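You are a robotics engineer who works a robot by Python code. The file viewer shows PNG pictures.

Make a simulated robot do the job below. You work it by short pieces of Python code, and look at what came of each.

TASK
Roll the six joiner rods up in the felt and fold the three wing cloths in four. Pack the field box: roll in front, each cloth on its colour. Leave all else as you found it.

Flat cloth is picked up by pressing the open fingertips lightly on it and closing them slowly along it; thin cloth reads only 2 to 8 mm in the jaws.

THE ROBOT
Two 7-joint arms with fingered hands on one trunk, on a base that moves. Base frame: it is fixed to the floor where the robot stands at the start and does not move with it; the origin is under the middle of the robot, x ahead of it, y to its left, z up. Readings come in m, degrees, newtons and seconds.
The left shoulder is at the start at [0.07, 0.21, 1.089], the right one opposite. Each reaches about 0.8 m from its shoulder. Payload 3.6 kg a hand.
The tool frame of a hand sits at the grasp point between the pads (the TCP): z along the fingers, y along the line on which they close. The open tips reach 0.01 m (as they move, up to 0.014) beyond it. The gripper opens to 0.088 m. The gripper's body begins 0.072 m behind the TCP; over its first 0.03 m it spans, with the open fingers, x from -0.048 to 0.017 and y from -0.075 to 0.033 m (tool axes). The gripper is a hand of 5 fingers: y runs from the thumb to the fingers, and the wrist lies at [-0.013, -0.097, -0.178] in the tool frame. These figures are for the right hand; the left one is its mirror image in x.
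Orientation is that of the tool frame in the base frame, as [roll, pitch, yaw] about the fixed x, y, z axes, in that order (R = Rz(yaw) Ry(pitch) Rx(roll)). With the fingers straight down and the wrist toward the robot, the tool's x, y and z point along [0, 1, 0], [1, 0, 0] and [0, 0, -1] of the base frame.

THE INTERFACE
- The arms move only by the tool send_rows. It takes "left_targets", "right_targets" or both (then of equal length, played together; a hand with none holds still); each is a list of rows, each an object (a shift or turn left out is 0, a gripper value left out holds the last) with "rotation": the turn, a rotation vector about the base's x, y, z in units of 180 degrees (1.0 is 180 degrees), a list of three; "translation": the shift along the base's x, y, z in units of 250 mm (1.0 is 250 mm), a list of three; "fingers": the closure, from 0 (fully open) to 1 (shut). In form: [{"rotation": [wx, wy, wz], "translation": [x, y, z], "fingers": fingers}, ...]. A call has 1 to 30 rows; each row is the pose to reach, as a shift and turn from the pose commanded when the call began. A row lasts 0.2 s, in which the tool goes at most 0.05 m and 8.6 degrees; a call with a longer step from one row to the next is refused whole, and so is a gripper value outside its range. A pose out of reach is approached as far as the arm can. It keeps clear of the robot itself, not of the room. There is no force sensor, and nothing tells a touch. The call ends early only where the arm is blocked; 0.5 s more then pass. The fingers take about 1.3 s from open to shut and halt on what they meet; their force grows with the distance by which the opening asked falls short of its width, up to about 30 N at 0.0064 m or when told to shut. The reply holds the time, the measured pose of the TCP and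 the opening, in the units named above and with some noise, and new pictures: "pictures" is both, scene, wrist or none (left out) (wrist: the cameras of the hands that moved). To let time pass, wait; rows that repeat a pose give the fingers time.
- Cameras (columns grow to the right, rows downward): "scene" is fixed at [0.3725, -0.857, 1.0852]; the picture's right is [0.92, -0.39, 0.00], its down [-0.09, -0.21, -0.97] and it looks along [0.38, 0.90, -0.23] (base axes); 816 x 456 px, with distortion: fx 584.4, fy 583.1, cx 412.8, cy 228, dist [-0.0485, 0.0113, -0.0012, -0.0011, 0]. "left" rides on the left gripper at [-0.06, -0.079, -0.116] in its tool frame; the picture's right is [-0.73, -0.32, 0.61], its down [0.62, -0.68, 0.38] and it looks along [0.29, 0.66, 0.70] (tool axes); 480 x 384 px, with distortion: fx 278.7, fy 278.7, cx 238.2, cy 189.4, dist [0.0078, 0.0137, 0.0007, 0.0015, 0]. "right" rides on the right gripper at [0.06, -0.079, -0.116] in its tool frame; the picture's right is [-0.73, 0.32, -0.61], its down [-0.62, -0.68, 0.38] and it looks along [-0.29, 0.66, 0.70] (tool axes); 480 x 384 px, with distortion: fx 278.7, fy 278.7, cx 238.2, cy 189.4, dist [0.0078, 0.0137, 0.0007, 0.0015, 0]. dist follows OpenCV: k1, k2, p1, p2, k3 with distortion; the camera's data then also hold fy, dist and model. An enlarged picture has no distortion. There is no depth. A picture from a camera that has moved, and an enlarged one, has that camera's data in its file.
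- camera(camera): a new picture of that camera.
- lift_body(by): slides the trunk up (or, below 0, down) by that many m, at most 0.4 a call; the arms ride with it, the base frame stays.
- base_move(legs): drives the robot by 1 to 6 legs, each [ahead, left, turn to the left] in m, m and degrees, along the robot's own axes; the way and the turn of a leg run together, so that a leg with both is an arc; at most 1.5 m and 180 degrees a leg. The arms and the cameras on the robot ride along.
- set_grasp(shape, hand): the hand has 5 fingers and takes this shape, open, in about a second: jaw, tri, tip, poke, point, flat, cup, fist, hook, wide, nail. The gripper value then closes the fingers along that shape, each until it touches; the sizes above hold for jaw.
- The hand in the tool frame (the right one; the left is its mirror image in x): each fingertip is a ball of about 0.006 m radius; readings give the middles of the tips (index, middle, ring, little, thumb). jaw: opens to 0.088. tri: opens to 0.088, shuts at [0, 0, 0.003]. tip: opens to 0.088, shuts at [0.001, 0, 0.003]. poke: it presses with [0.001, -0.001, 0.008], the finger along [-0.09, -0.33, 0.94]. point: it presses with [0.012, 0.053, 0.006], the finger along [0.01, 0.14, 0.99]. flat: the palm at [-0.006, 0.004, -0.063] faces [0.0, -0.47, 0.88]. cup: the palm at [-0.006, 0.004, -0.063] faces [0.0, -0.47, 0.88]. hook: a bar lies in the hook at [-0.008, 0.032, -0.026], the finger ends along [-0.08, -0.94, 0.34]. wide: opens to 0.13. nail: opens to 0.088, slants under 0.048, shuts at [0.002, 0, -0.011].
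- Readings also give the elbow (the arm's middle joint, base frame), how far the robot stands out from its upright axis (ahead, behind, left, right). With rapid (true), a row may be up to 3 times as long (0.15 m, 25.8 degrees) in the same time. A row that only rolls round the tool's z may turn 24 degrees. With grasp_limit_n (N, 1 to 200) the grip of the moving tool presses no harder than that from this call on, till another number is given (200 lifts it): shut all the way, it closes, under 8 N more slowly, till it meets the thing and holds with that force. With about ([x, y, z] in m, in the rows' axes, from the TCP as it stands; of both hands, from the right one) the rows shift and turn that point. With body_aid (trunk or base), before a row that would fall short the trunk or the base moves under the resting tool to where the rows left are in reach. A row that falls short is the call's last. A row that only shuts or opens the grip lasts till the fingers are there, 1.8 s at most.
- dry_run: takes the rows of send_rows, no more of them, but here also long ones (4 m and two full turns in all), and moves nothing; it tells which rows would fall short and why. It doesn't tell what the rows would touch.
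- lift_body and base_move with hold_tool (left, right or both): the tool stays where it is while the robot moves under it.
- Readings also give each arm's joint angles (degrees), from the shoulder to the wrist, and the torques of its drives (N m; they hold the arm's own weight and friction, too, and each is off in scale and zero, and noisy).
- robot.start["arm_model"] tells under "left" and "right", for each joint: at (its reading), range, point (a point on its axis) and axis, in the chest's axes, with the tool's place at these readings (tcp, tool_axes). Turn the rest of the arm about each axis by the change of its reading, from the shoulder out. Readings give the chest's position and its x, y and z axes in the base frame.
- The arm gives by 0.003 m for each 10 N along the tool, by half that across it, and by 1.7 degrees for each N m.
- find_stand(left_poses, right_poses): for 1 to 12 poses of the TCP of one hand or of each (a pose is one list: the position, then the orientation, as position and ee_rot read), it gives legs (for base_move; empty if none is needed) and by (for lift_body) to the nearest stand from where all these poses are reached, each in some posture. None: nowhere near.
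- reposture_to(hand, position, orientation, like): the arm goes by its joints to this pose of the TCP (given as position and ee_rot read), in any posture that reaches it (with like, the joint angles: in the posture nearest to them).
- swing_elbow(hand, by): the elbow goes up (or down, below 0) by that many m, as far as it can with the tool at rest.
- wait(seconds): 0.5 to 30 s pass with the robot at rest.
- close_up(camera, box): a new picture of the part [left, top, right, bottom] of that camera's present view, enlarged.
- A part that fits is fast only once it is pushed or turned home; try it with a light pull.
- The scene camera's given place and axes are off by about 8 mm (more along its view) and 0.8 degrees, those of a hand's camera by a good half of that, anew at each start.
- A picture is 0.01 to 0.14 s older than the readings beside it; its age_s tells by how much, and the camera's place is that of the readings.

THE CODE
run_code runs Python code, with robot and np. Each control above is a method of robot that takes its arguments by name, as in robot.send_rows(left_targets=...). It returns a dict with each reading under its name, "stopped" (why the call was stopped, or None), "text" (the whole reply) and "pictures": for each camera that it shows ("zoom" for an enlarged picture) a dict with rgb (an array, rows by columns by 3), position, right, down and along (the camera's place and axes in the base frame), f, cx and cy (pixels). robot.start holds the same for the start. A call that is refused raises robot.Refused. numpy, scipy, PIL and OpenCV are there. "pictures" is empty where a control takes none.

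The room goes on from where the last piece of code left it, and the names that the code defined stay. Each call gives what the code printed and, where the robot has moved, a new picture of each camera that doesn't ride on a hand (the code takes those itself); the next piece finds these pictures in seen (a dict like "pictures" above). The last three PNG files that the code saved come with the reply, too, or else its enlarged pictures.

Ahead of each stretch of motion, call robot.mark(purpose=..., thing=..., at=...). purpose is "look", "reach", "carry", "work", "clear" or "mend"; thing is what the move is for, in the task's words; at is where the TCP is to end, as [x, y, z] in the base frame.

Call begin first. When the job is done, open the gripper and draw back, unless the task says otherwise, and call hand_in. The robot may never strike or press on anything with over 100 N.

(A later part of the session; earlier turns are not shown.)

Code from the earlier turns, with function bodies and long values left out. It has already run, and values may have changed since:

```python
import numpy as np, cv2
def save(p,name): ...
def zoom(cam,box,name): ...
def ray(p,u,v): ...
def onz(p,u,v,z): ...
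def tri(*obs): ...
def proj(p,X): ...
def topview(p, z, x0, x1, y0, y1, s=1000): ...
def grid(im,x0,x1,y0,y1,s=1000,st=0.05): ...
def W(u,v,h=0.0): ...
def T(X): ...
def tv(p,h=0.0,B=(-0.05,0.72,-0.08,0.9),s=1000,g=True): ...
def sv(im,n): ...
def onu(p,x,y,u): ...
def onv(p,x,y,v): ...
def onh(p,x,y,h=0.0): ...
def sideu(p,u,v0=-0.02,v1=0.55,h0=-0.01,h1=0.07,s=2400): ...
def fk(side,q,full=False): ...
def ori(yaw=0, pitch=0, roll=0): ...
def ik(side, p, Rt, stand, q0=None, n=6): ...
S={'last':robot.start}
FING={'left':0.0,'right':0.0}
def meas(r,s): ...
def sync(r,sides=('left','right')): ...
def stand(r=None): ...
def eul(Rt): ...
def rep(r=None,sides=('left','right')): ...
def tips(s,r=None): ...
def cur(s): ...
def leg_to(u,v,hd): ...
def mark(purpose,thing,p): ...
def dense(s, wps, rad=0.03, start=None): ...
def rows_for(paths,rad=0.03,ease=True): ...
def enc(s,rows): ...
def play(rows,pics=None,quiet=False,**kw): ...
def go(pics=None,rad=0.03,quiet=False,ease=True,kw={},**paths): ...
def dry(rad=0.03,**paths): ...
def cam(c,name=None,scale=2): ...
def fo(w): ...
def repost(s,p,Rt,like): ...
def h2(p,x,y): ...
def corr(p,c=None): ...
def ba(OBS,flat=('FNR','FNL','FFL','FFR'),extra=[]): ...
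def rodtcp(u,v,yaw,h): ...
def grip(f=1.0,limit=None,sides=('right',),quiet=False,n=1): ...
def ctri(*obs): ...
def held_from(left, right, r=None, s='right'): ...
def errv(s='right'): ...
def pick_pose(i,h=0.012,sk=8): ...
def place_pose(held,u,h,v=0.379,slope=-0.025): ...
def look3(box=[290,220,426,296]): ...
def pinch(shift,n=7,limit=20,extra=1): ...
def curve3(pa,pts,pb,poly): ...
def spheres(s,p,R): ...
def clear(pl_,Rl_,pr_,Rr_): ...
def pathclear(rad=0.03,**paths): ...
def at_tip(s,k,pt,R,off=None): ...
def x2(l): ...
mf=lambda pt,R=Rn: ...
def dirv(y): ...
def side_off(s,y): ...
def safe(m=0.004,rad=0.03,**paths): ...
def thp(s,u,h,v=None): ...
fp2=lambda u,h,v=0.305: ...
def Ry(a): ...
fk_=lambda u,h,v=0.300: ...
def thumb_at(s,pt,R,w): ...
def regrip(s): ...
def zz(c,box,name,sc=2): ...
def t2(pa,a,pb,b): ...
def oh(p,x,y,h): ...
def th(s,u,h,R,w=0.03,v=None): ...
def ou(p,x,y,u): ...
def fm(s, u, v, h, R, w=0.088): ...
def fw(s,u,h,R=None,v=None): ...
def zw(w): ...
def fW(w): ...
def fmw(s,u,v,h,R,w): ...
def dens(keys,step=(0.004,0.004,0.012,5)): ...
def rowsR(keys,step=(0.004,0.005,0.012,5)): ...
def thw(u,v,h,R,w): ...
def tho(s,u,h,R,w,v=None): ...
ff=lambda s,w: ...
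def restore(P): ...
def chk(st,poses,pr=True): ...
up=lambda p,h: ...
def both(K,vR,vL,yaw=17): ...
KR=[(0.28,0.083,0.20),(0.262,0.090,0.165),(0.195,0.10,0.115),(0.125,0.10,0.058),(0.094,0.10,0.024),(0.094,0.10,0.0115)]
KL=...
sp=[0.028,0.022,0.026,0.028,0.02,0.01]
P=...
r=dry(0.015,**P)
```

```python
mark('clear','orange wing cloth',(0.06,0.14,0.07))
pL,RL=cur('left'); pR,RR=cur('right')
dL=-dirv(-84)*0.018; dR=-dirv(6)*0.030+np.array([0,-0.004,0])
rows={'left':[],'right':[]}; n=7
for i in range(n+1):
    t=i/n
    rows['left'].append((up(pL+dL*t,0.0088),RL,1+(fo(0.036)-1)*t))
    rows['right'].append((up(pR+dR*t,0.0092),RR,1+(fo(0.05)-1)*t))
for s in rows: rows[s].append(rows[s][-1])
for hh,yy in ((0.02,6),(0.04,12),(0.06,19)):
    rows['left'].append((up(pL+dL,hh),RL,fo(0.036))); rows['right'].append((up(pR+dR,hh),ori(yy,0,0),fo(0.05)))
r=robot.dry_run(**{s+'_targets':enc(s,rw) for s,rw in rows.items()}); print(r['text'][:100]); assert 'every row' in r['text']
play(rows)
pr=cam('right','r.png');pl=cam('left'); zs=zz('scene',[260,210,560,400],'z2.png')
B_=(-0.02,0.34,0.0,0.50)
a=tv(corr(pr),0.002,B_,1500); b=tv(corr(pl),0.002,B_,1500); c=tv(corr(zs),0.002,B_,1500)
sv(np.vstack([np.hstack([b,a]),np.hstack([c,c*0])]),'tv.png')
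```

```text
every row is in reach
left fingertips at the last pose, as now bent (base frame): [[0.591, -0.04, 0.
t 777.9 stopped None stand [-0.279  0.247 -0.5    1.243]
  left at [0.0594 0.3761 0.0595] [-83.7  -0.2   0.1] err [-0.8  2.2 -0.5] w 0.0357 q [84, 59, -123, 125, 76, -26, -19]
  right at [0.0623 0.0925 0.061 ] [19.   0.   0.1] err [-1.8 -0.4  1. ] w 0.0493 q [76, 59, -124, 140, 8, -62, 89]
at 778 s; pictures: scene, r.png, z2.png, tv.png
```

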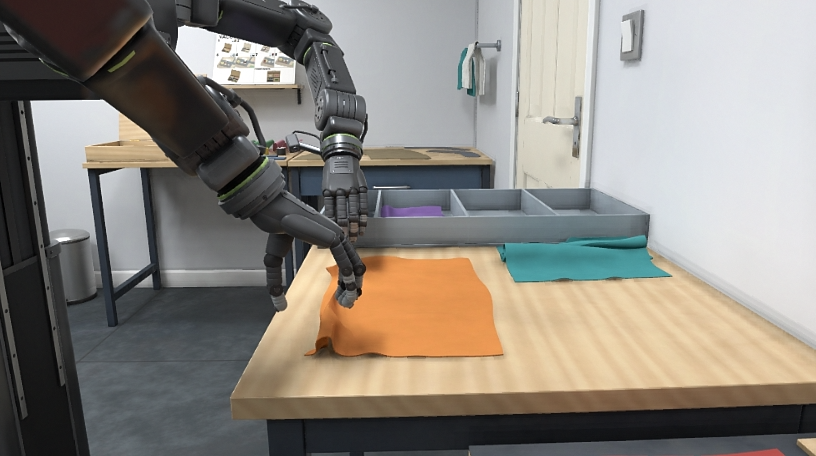

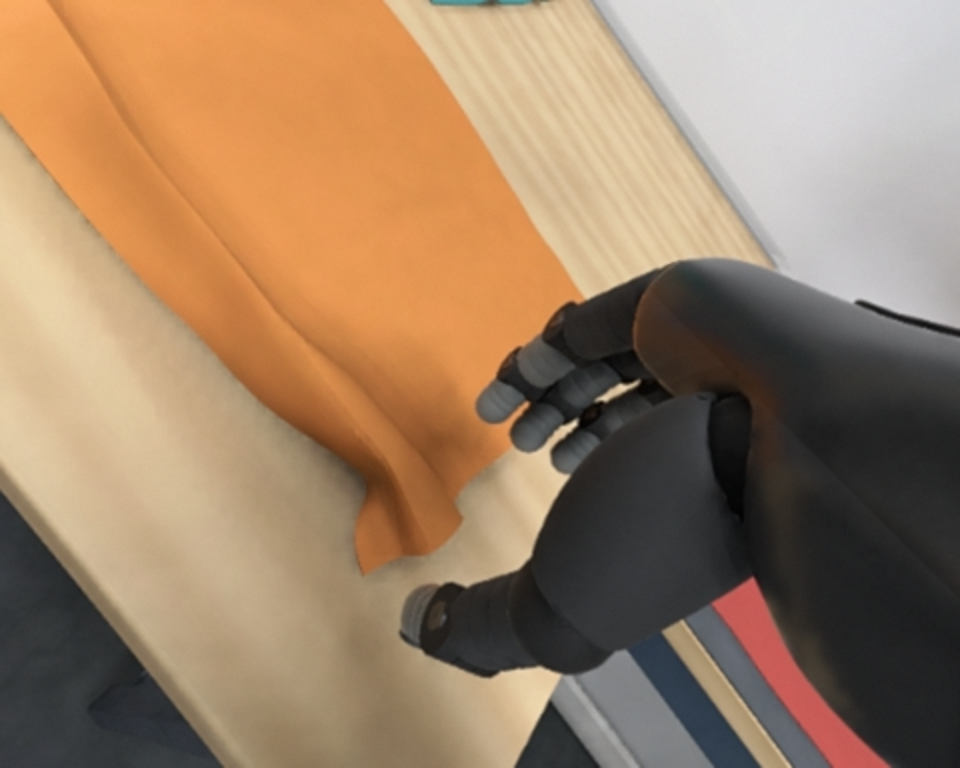

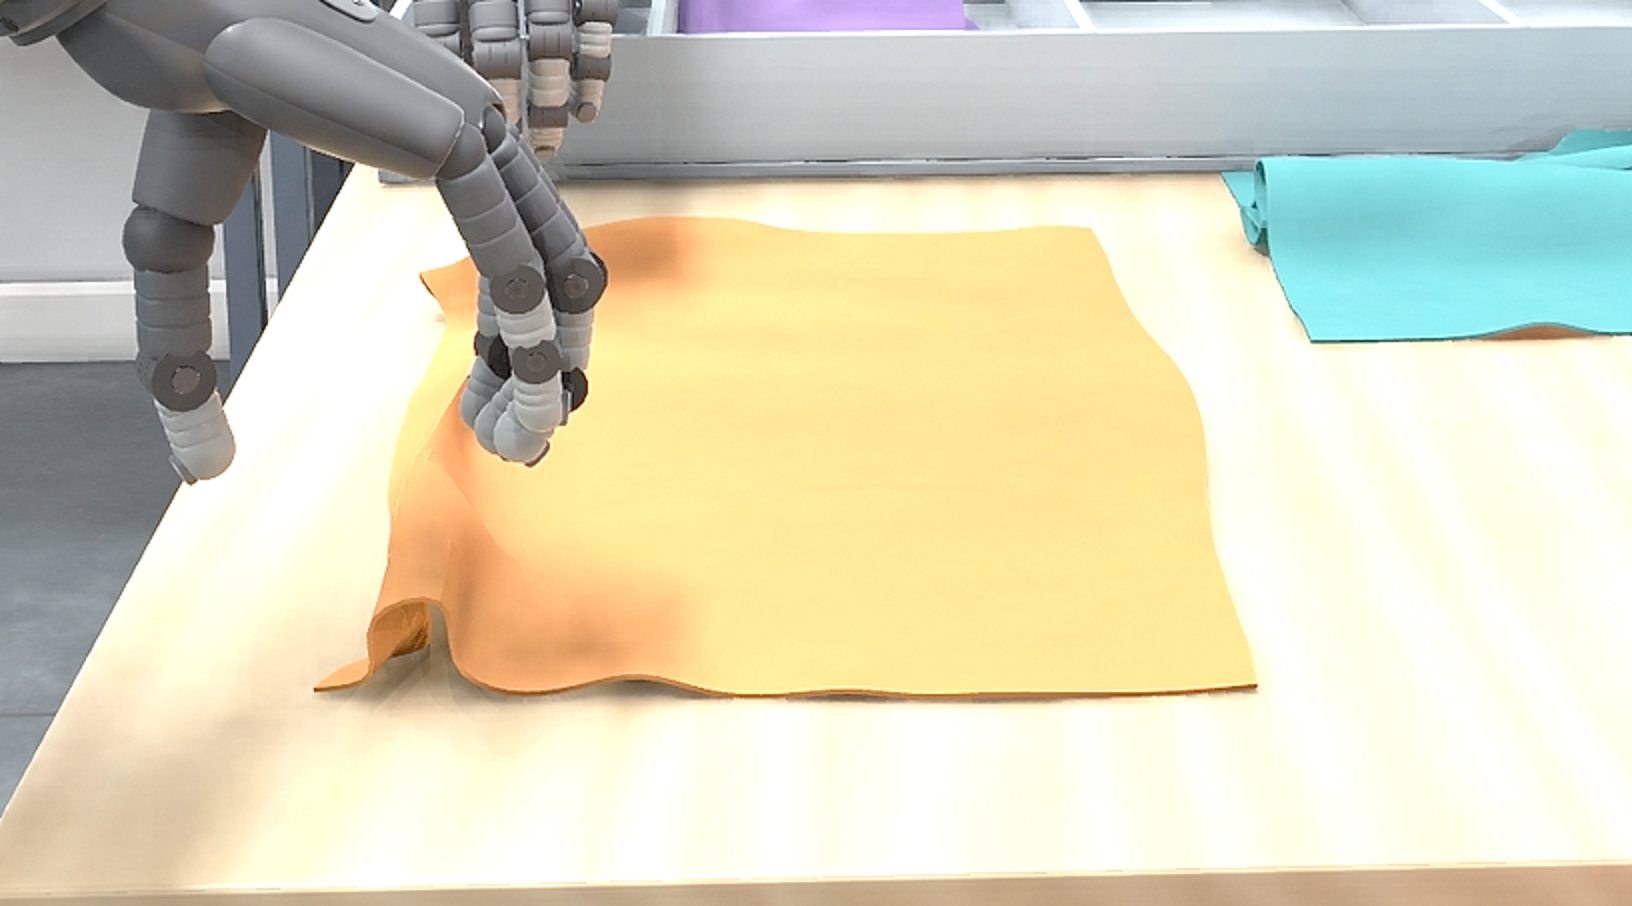

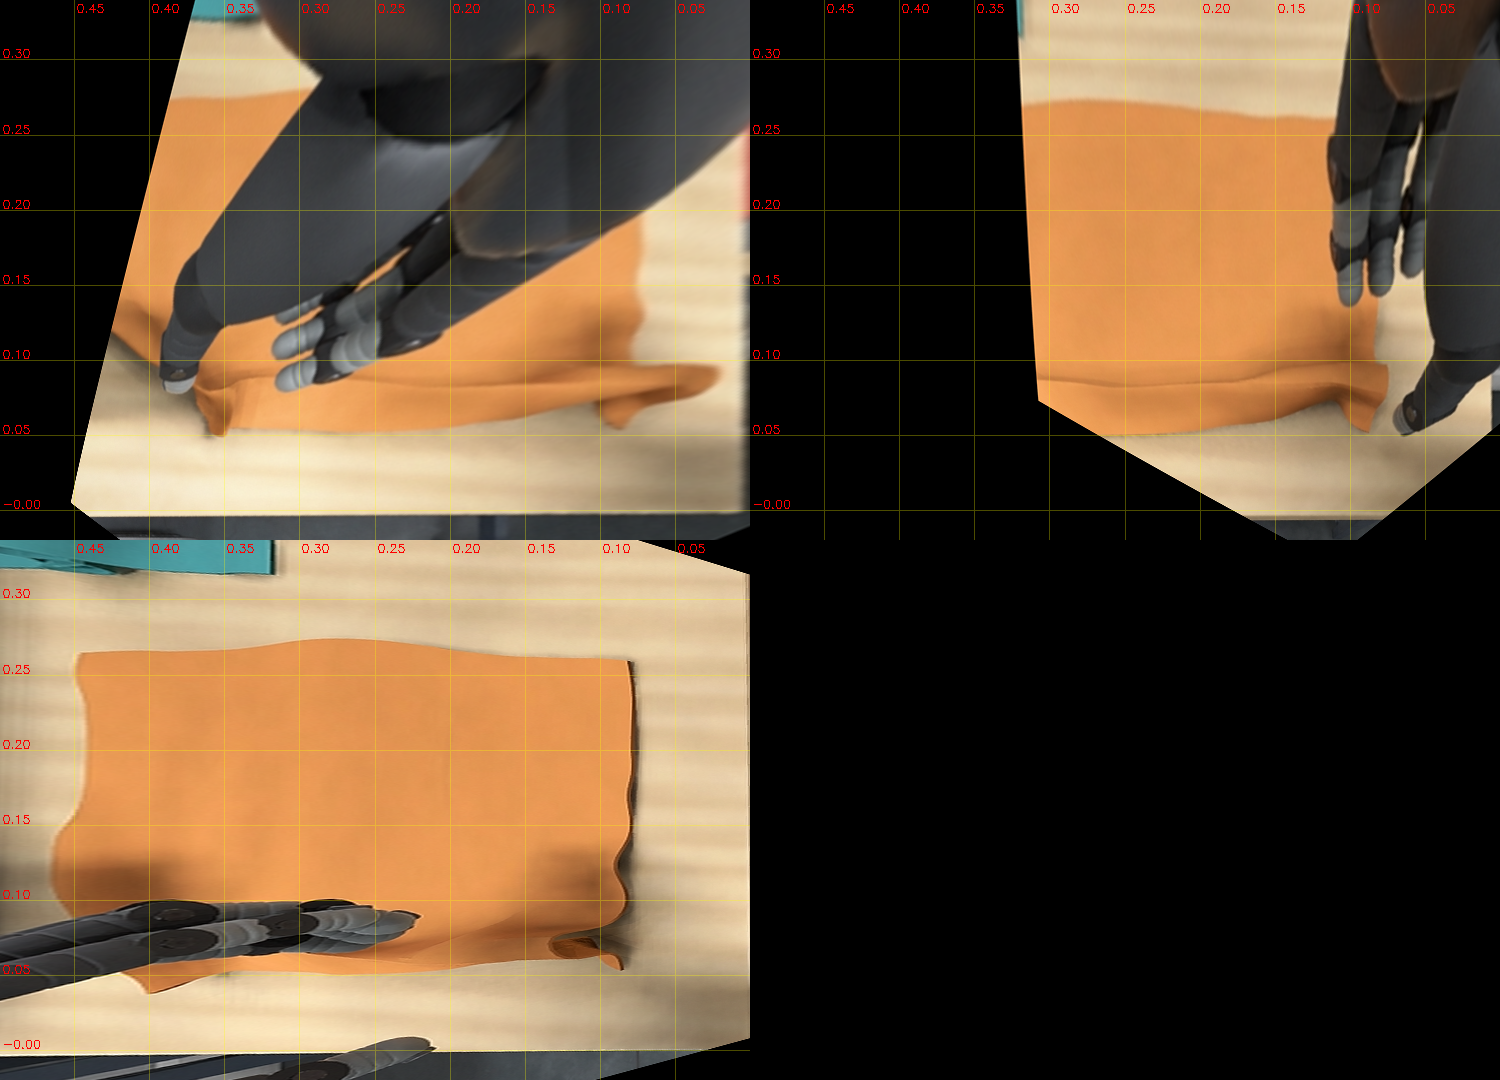

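```python
w=0.066; RRs=ori(90,0,0); RLs=ori(-89,0,0)
pRn=np.array([0.064,0.262,0.0]); pLf=np.array([0.251,0.2595,0.0])
P=dict(right=[((0.064,0.18,0.065),ori(62,0,0),fo(w)),(up(pRn,0.04),RRs,None),(up(pRn,0.018),None,None,0.014),(up(pRn,0.009),None,None,0.006)],
       left=[((0.18,0.33,0.065),ori(-86,0,0),fo(w)),(up(pLf,0.04),RLs,None),(up(pLf,0.018),None,None,0.014),(up(pLf,0.008),None,None,0.006)])
safe(rad=0.015,**P); r=dry(0.015,**P); assert 'every row' in r['text']
mark('reach','orange wing cloth',up(pRn,0.008))
go(rad=0.015,**P); print(tips('right'),tips('left'))
zr=zz('right',[110,110,370,370],'z1.png')
mark('work','orange wing cloth',(0.046,0.262,0.008))
go(right=[((0.046,0.262,0.0085),None,None,0.005)],ease=False); print(tips('right'))
pr=cam('right','r.png'); zs=zz('scene',[260,210,560,400],'z2.png')
```

```text
clear 0.084
14 rows: every row is in reach
left fingertips at the last pose, as now bent (base frame): [[0.72, -0.232, 0.825], [0.734, -0.237, 0.825], [0.746, -0.242, 0.828], [0.758, -0.248, 0.838], [0.742, -0.188, 0.825]]
right fingertips at the last pose, as now bent (base frame): [[0.567, -0.11, 0.828], [0.58, -0.115, 0.828], [0.594, -0.119, 0.83], [0.606, -0.123, 0.84], [0.548, -0.17, 0.827]]
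t 781.3 stopped None stand [-0.279  0.247 -0.5    1.242]
  right at [0.0641 0.2622 0.0094] [89.8 -0.1  0.1] err [0.1 0.2 0.4] w 0.0652 q [89, 18, -137, 110, 37, -12, 40]
  left at [0.2514 0.2606 0.0096] [-88.8  -0.3   0. ] err [0.4 1.1 1.6] w 0.0674 q [71, 21, -103, 66, 117, -40, -63]
[[0.0588 0.3    0.0065]
 [0.0732 0.3    0.0062]
 [0.0879 0.3014 0.009 ]
 [0.0984 0.3001 0.0203]
 [0.0643 0.222  0.0062]] [[0.2474 0.2216 0.0066]
 [0.2612 0.222  0.0072]
 [0.2754 0.2221 0.01  ]
 [0.2866 0.2251 0.0213]
 [0.2506 0.3011 0.0071]]
t 782.7 stopped None stand [-0.279  0.247 -0.5    1.242]
  right at [0.0466 0.2621 0.0099] [89.7 -0.2 -0.1] err [0.6 0.1 1.4] w 0.0658 q [87, 20, -135, 113, 34, -16, 40]
[[0.0413 0.2999 0.007 ]
 [0.0553 0.301  0.0055]
 [0.069  0.3011 0.01  ]
 [0.0809 0.2999 0.021 ]
 [0.0467 0.2219 0.0067]]
at 783 s; pictures: scene, z1.png, r.png, z2.png
```

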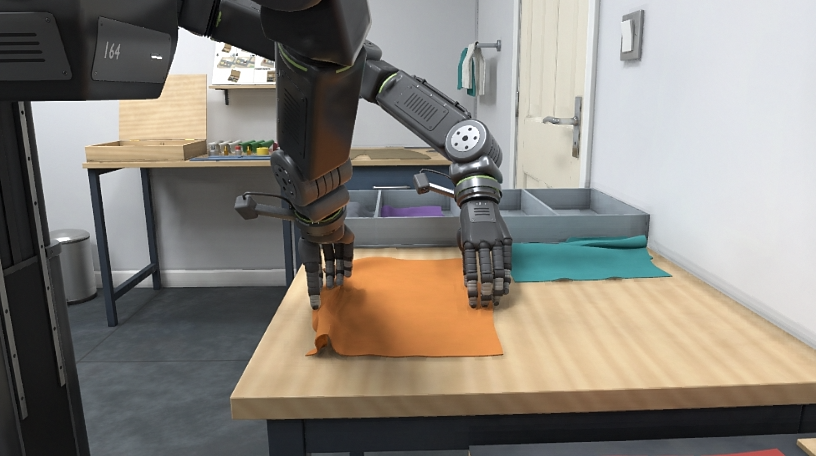

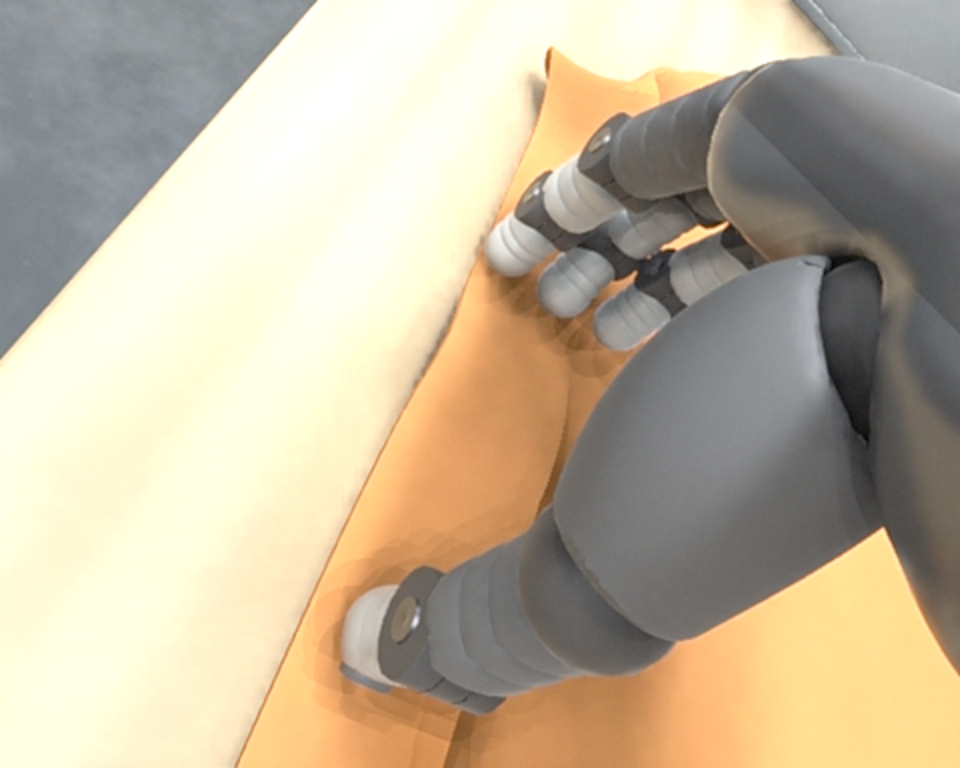

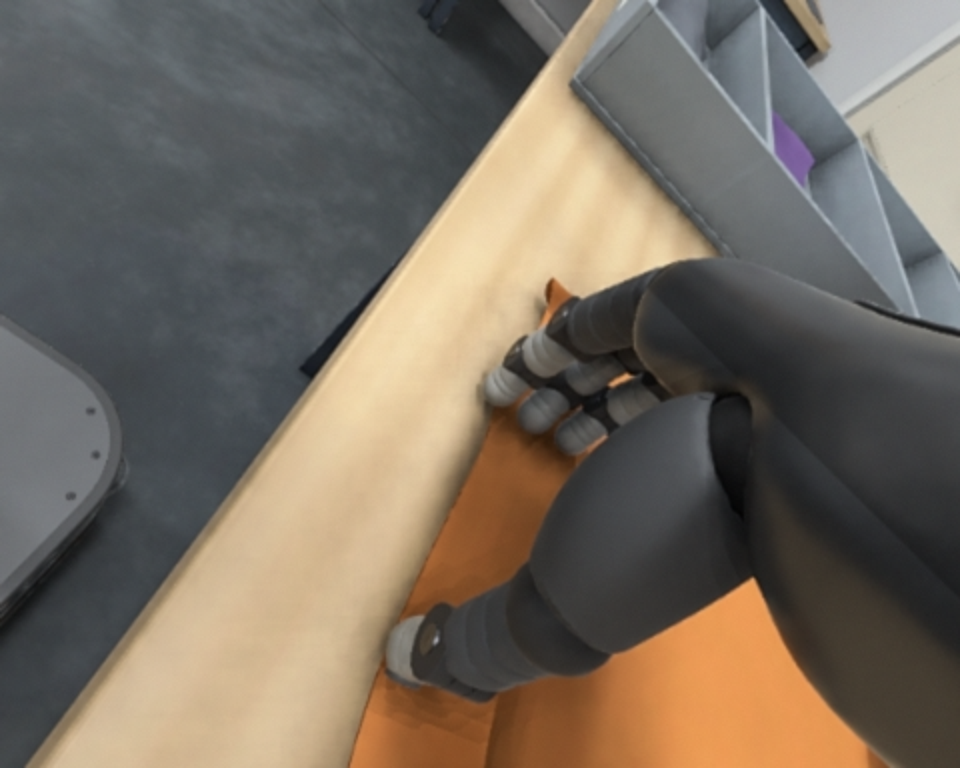

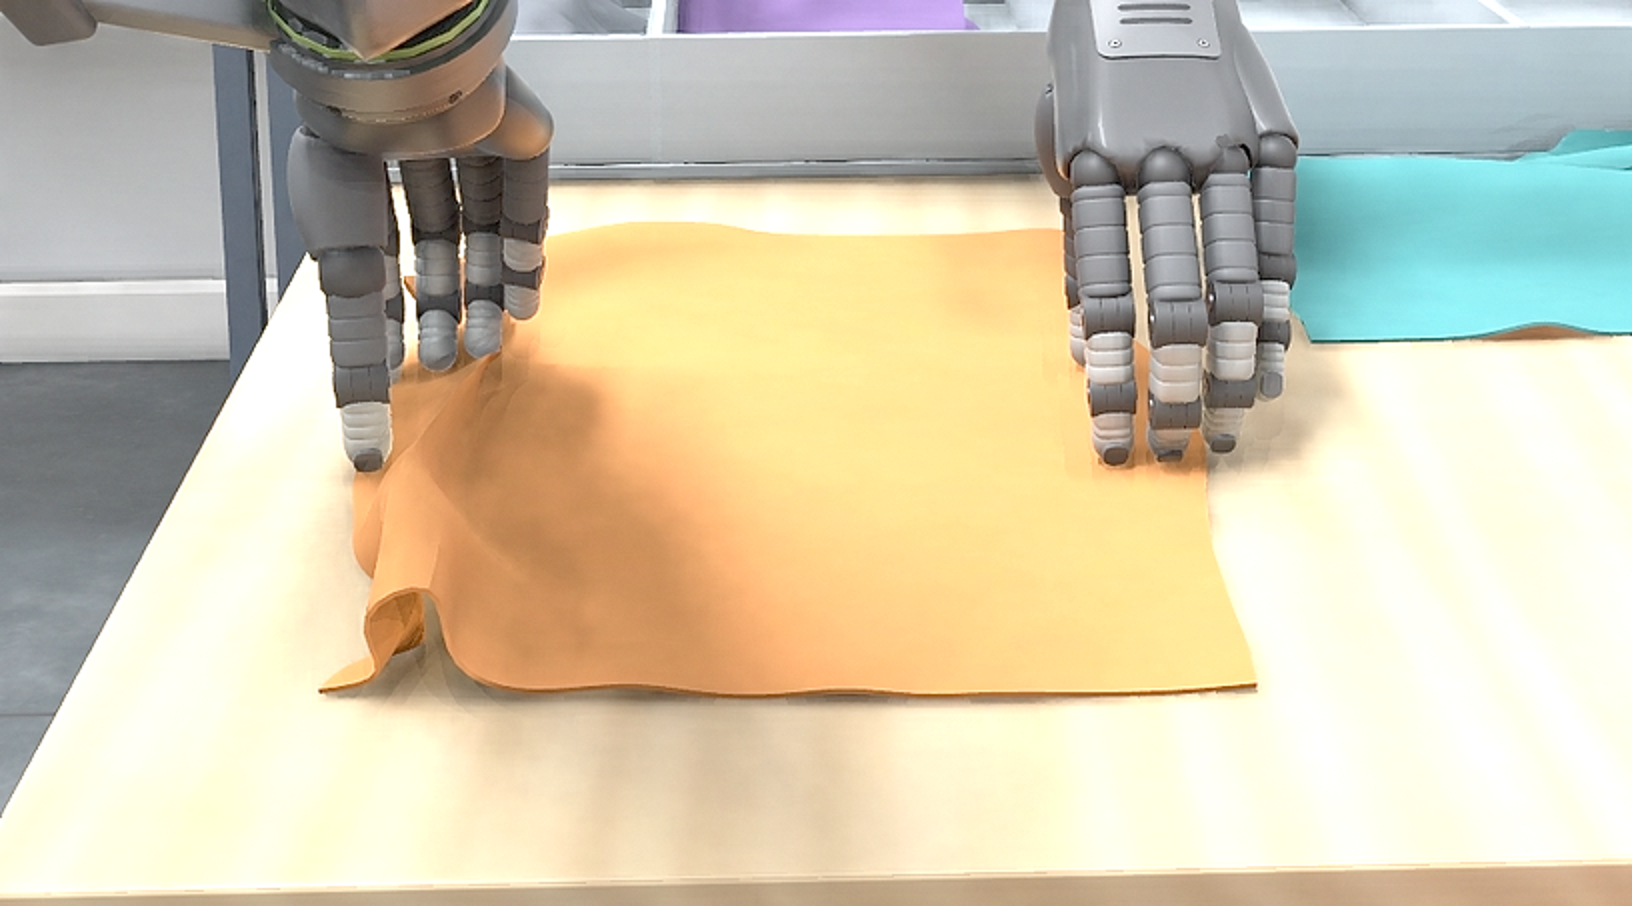

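```python
zr=zz('right',[130,120,370,384],'z1.png'); pl=cam('left','l.png')
print([oh(pr,x,y,0.001) for x,y in [(352,760),(400,615),(450,520),(488,430)]])
print([oh(pr,x,y,0.012) for x,y in [(488,760),(496,700)]])
```

```text
[array([0.0459, 0.1995, 0.001 ]), array([0.0431, 0.2285, 0.001 ]), array([0.0458, 0.2567, 0.001 ]), array([0.046 , 0.2899, 0.001 ])]
[array([0.0705, 0.2095, 0.012 ]), array([0.0683, 0.2206, 0.012 ])]
at 783 s; pictures: z1.png, l.png
```

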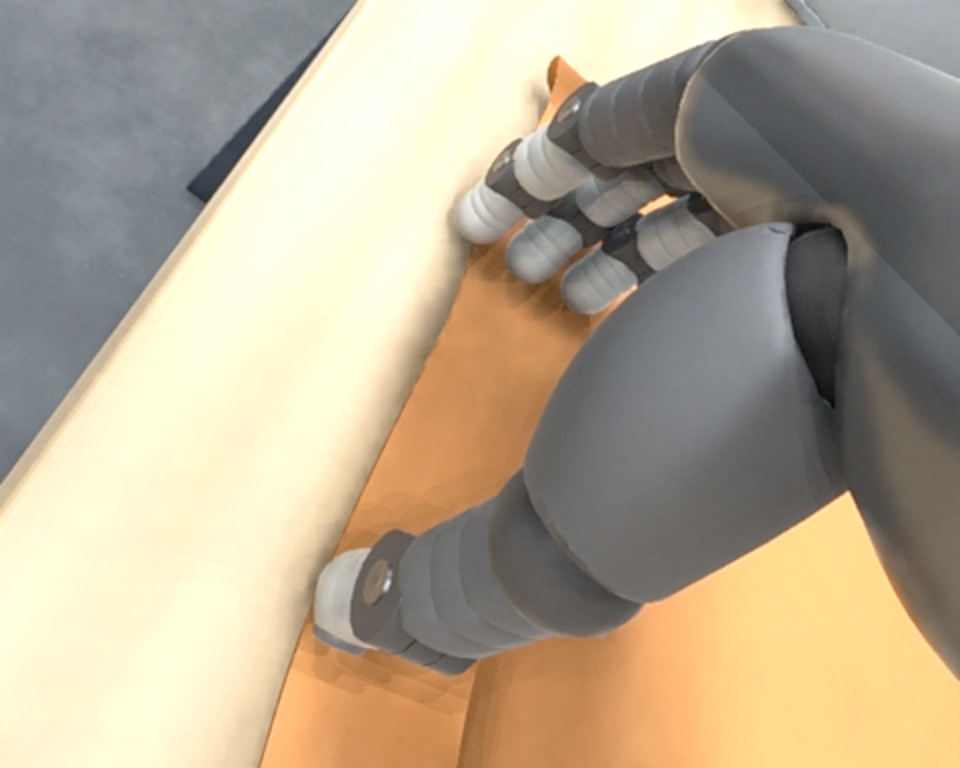

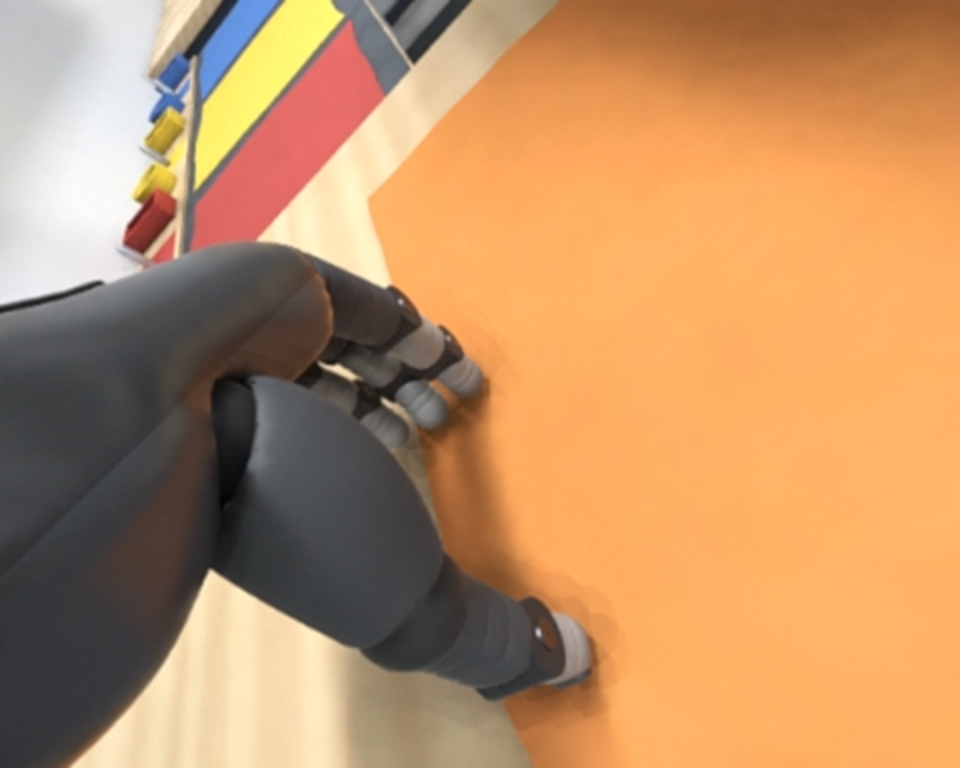

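```python
mark('reach','orange wing cloth',(0.056,0.262,0.008))
go(right=[((0.048,0.262,0.018),None,None,0.009),((0.060,0.262,0.017),None,None,0.012),((0.060,0.262,0.0072),None,None,0.005)],ease=False,rad=0.001); print(tips('right'))
rows={'left':[],'right':[]}; n=7
for i in range(n):
    t=(i+1)/n
    rows['right'].append(((0.060-0.004*t,0.262,0.0072),RRs,fo(w+(0.032-w)*t)))
    rows['left'].append((up(pLf,0.0078),RLs,fo(w+(0.032-w)*t)))
play(rows)
zr=zz('right',[130,120,370,384],'z1.png'); zl=zz('left',[110,120,350,384],'z3.png'); zs=zz('scene',[260,210,560,400],'z2.png')
```

```text
t 784.1 stopped None stand [-0.279  0.247 -0.5    1.243]
  right at [0.0595 0.2611 0.0098] [89.9 -0.3  0. ] err [-0.5 -0.9  2.6] w 0.0653 q [88, 19, -136, 111, 36, -13, 39]
[[0.0541 0.2989 0.007 ]
 [0.0686 0.3001 0.0078]
 [0.0818 0.3002 0.0099]
 [0.0951 0.3004 0.0223]
 [0.0597 0.2209 0.0065]]
t 788.5 stopped None stand [-0.279  0.247 -0.5    1.243]
  left at [0.2512 0.2601 0.0093] [-88.8  -0.2  -0.2] err [0.2 0.6 1.5] w 0.0189 q [71, 21, -103, 66, 117, -40, -63]
  right at [0.056  0.2623 0.0097] [90.  -0.1  0. ] err [0.  0.3 2.5] w 0.0207 q [88, 19, -136, 111, 36, -14, 39]
at 789 s; pictures: scene, z1.png, z3.png, z2.png
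```

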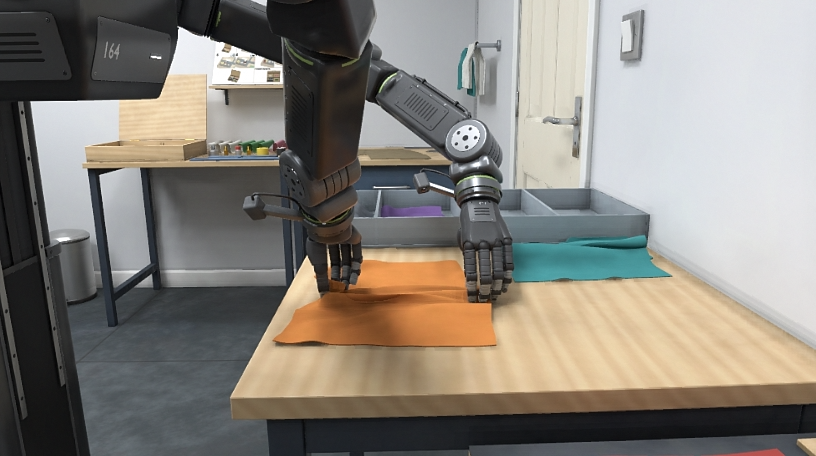

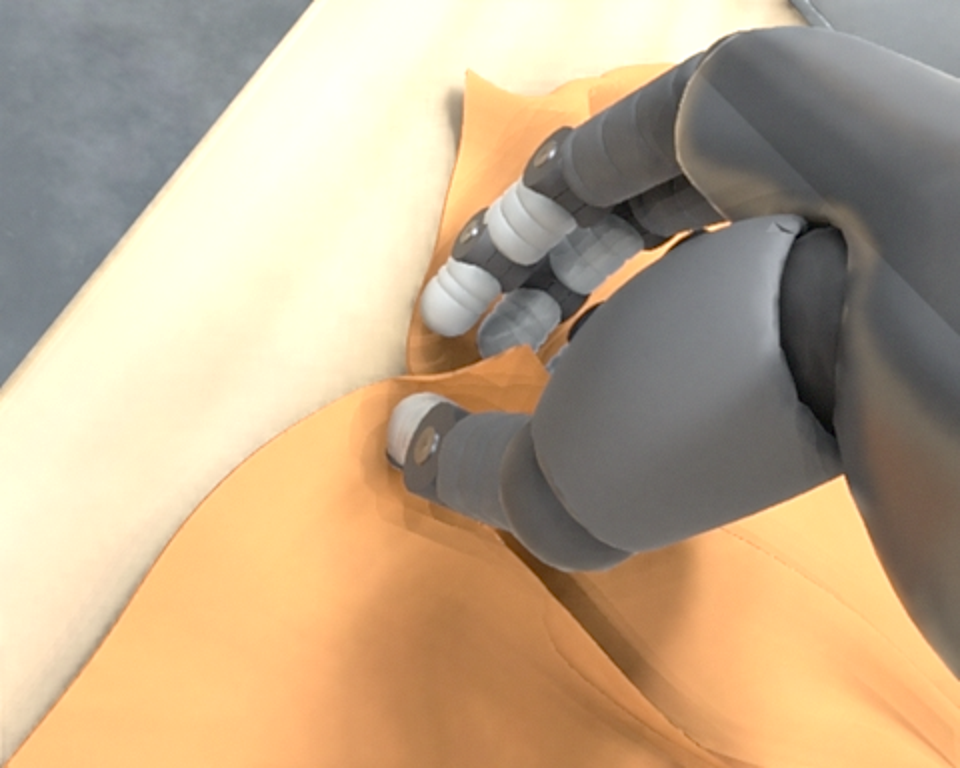

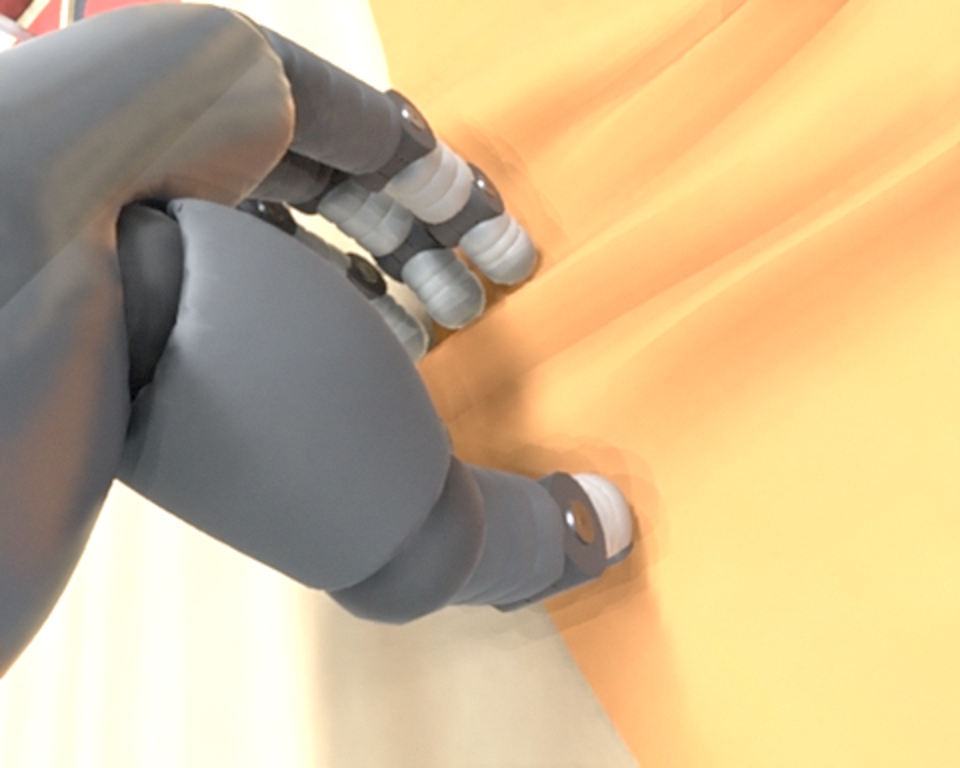

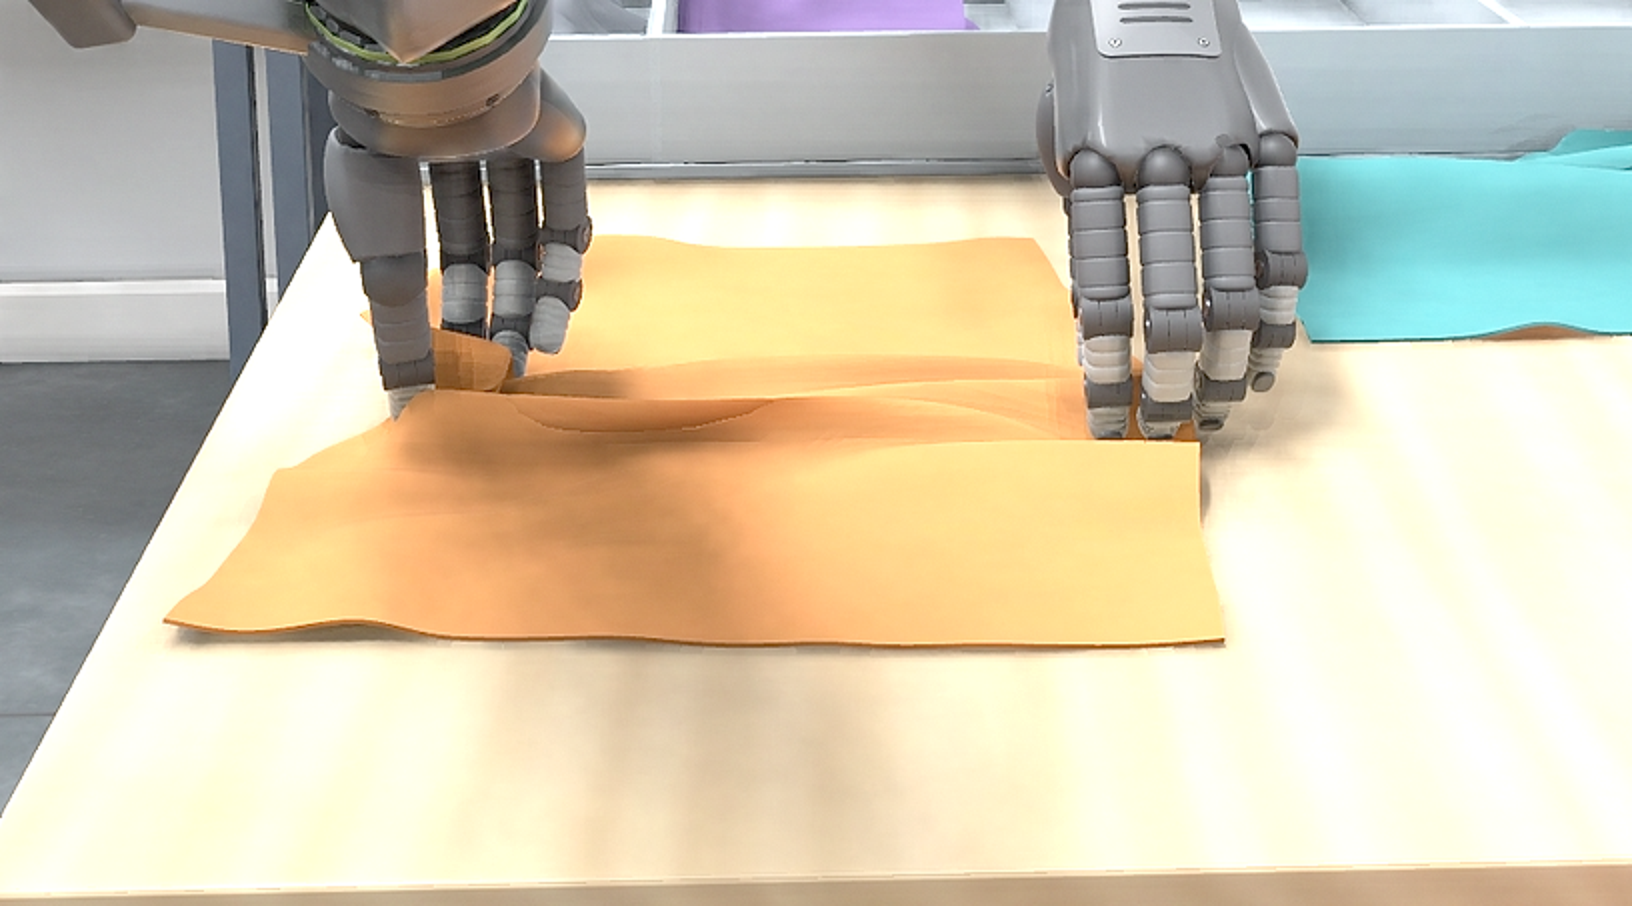

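```python
print(tips('left'),tips('right'))
pinch({'left':(0,0,-0.0005),'right':(0,0,0.001)},n=6,limit=16)
print(S['last']['left_fingertips'],S['last']['right_fingertips'])
zr=zz('right',[130,120,370,384],'z1.png'); zl=zz('left',[110,120,350,384],'z3.png'); zs=zz('scene',[260,210,560,400],'z2.png')
```

```text
[[0.2465 0.2461 0.0075]
 [0.2601 0.244  0.0078]
 [0.2745 0.2471 0.0084]
 [0.2886 0.2465 0.0202]
 [0.2509 0.2706 0.0082]] [[0.051  0.2759 0.0076]
 [0.0661 0.2784 0.0076]
 [0.0794 0.2755 0.0095]
 [0.0925 0.2769 0.0192]
 [0.0564 0.2511 0.0087]]
t 819.5 stopped None stand [-0.279  0.247 -0.5    1.243]
  left at [0.2497 0.2596 0.0099] [-88.9  -0.2   0.1] err [-1.3  0.1  2.6] w 0.0322 q [71, 21, -103, 66, 117, -40, -62]
  right at [0.0548 0.2624 0.0082] [90.   0.   0.1] err [-1.2  0.4  0. ] w 0.0024 q [88, 19, -136, 111, 36, -14, 39]
[[-0.0054, 0.0216, 0.0035], [0.009, 0.022, 0.0033], [0.0232, 0.0233, 0.0009], [0.036, 0.0241, -0.0093], [0.0002, -0.0225, 0.0034]] [[0.0054, 0.008, 0.0037], [-0.0093, 0.0062, 0.0029], [-0.0226, 0.0024, 0.0009], [-0.0352, 0.0033, -0.0092], [-0.0004, -0.0041, 0.0012]]
at 820 s; pictures: scene, z1.png, z3.png, z2.png
```

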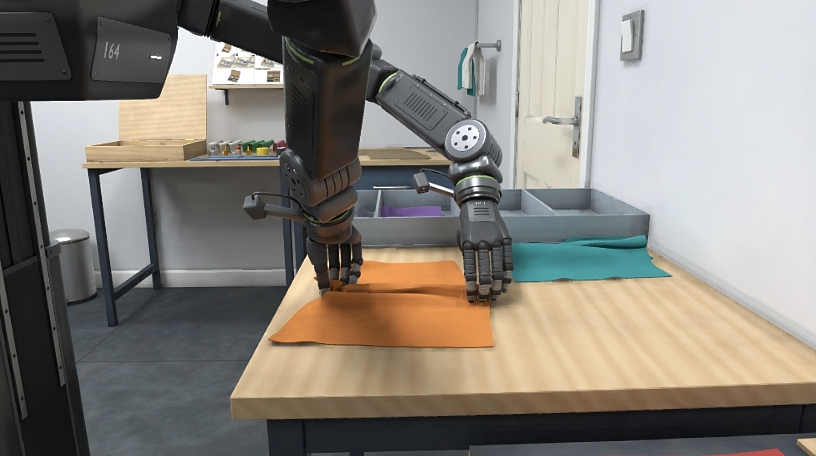

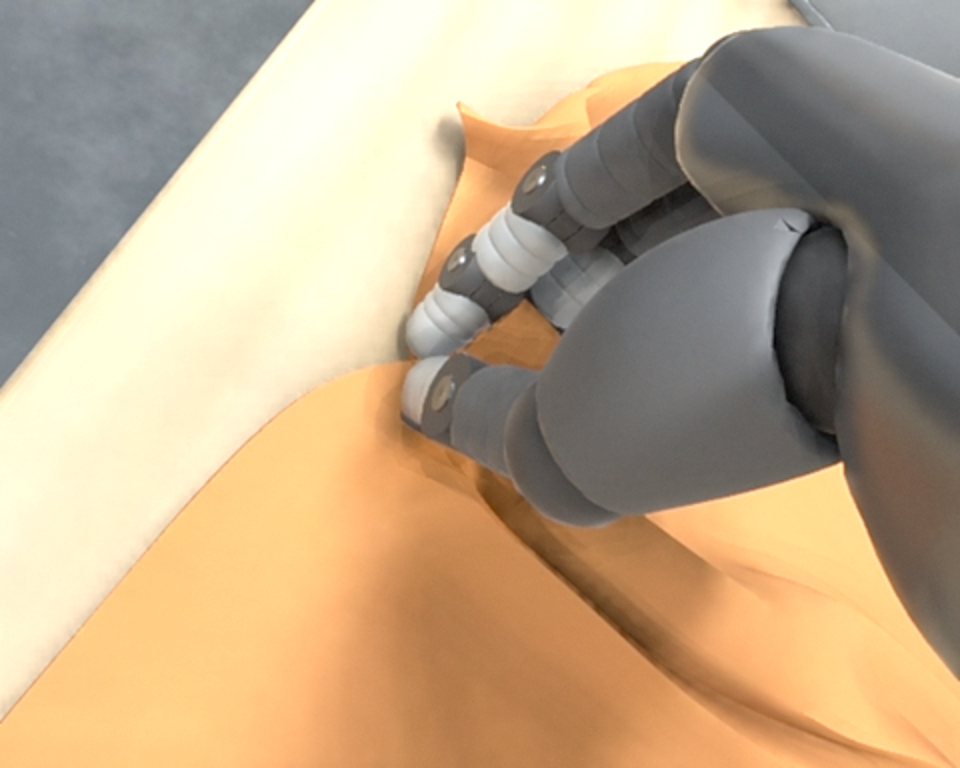

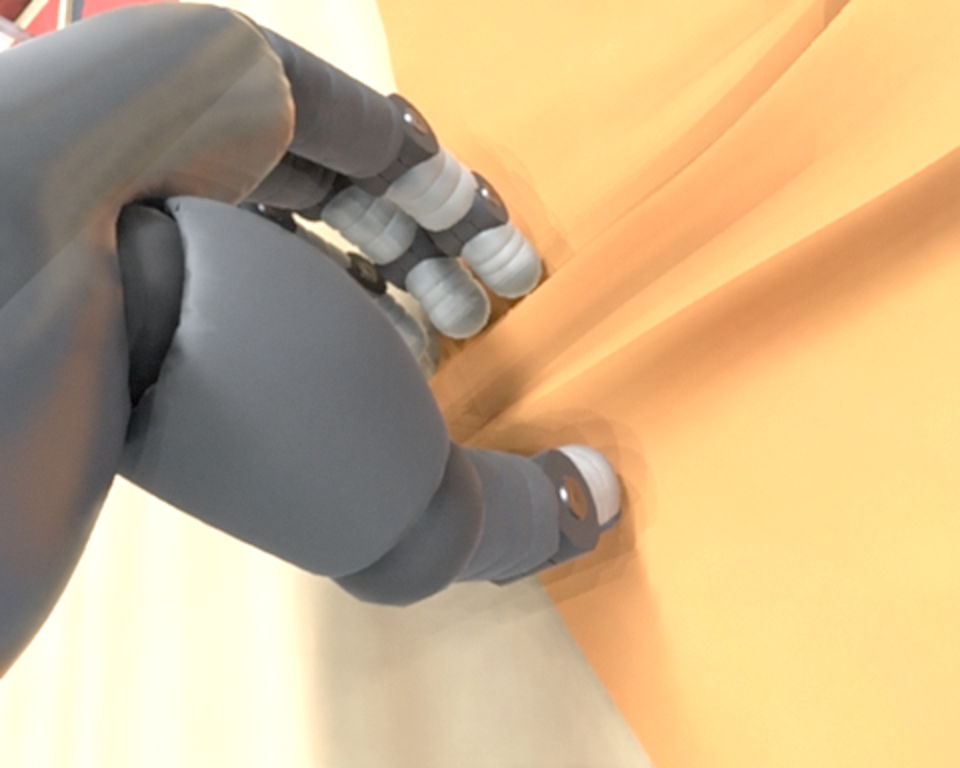

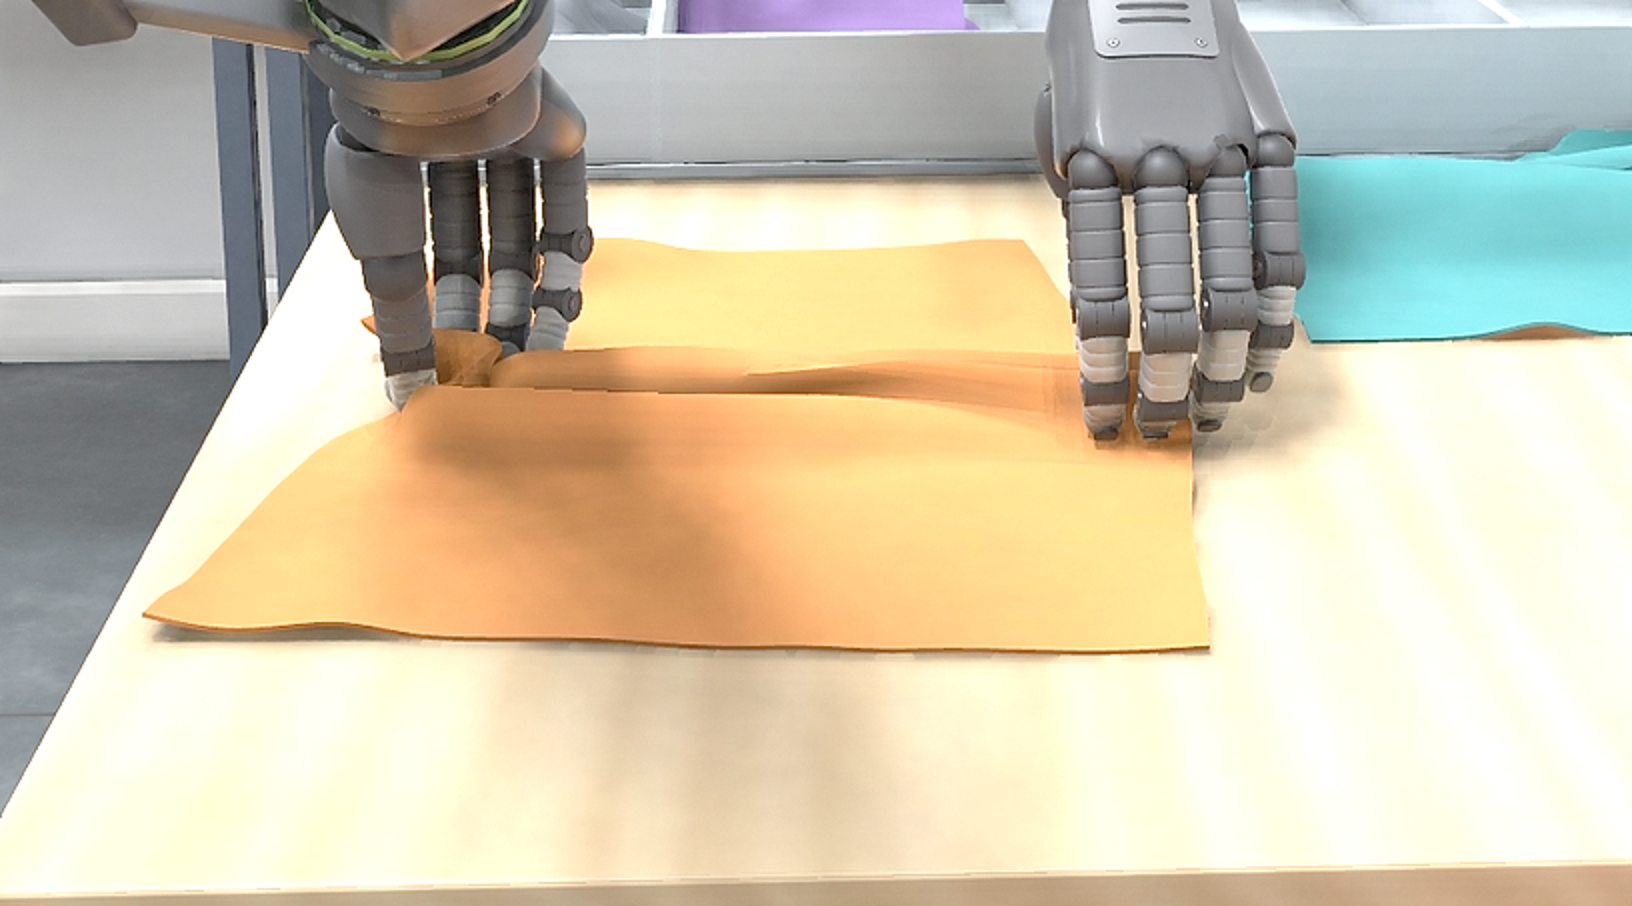

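```python
print(S['last']['text']); print(FING)
r=robot.camera(camera='left'); print({k:v for k,v in r.items() if k in('clock','left_width','right_width','left_fingertips','stopped')}); print(r['text'][:600])
zl=zz('left',[150,170,330,314],'z3.png')
```

```text
clock: 819.5
left_position: [0.7322, -0.2117, 0.8309]
left_ee_rot: [179.8, -0.1, -20.7]
left_width: 0.0322
left_shape: jaw
left_fingertips: [[-0.0054, 0.0216, 0.0035], [0.009, 0.022, 0.0033], [0.0232, 0.0233, 0.0009], [0.036, 0.0241, -0.0093], [0.0002, -0.0225, 0.0034]]
left_joint angles: [70.8, 20.9, -103.3, 66.0, 116.8, -40.1, -62.2]
left_joint torques: [10.25, 1.16, 2.77, -0.14, -0.13, 0.02, 0.1]
left_elbow: [0.6683, 0.116, 1.1371]
right_position: [0.5523, -0.1367, 0.8292]
right_ee_rot: [180.0, -0.1, 158.2]
right_width: 0.0024
right_shape: jaw
right_fingertips: [[0.0054, 0.008, 0.0037], [-0.0093, 0.0062, 0.0029], [-0.0226, 0.0024, 0.0009], [-0.0352, 0.0033, -0.0092], [-0.0004, -0.0041, 0.0012]]
right_joint angles: [88.1, 19.1, -135.9, 111.4, 36.1, -13.9, 39.4]
right_joint torques: [10.94, -0.42, 4.59, 0.61, 0.01, -0.04, 0.0]
right_elbow: [0.4649, -0.4307, 1.2118]
left joints allow a turn about the tool's z of: [40.0, -20.0]
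right joints allow a turn about the tool's z of: [70.0, -10.0]
trunk travel left (down, up): [-0.778, 0.162]
robot x, y, heading: [0.2364, -0.0273, -22.3]
stands out: [0.596, 0.267, 0.367, 0.362]
chest position: [0.2361, -0.027, 1.2431]
chest axes: [[0.9263, -0.3767, -0.002], [0.3767, 0.9263, 0.0], [0.0018, -0.0007, 1.0]]
{'left': 1.0, 'right': 1.0}
{'stopped': None}
taken
at 820 s; pictures: z3.png
```

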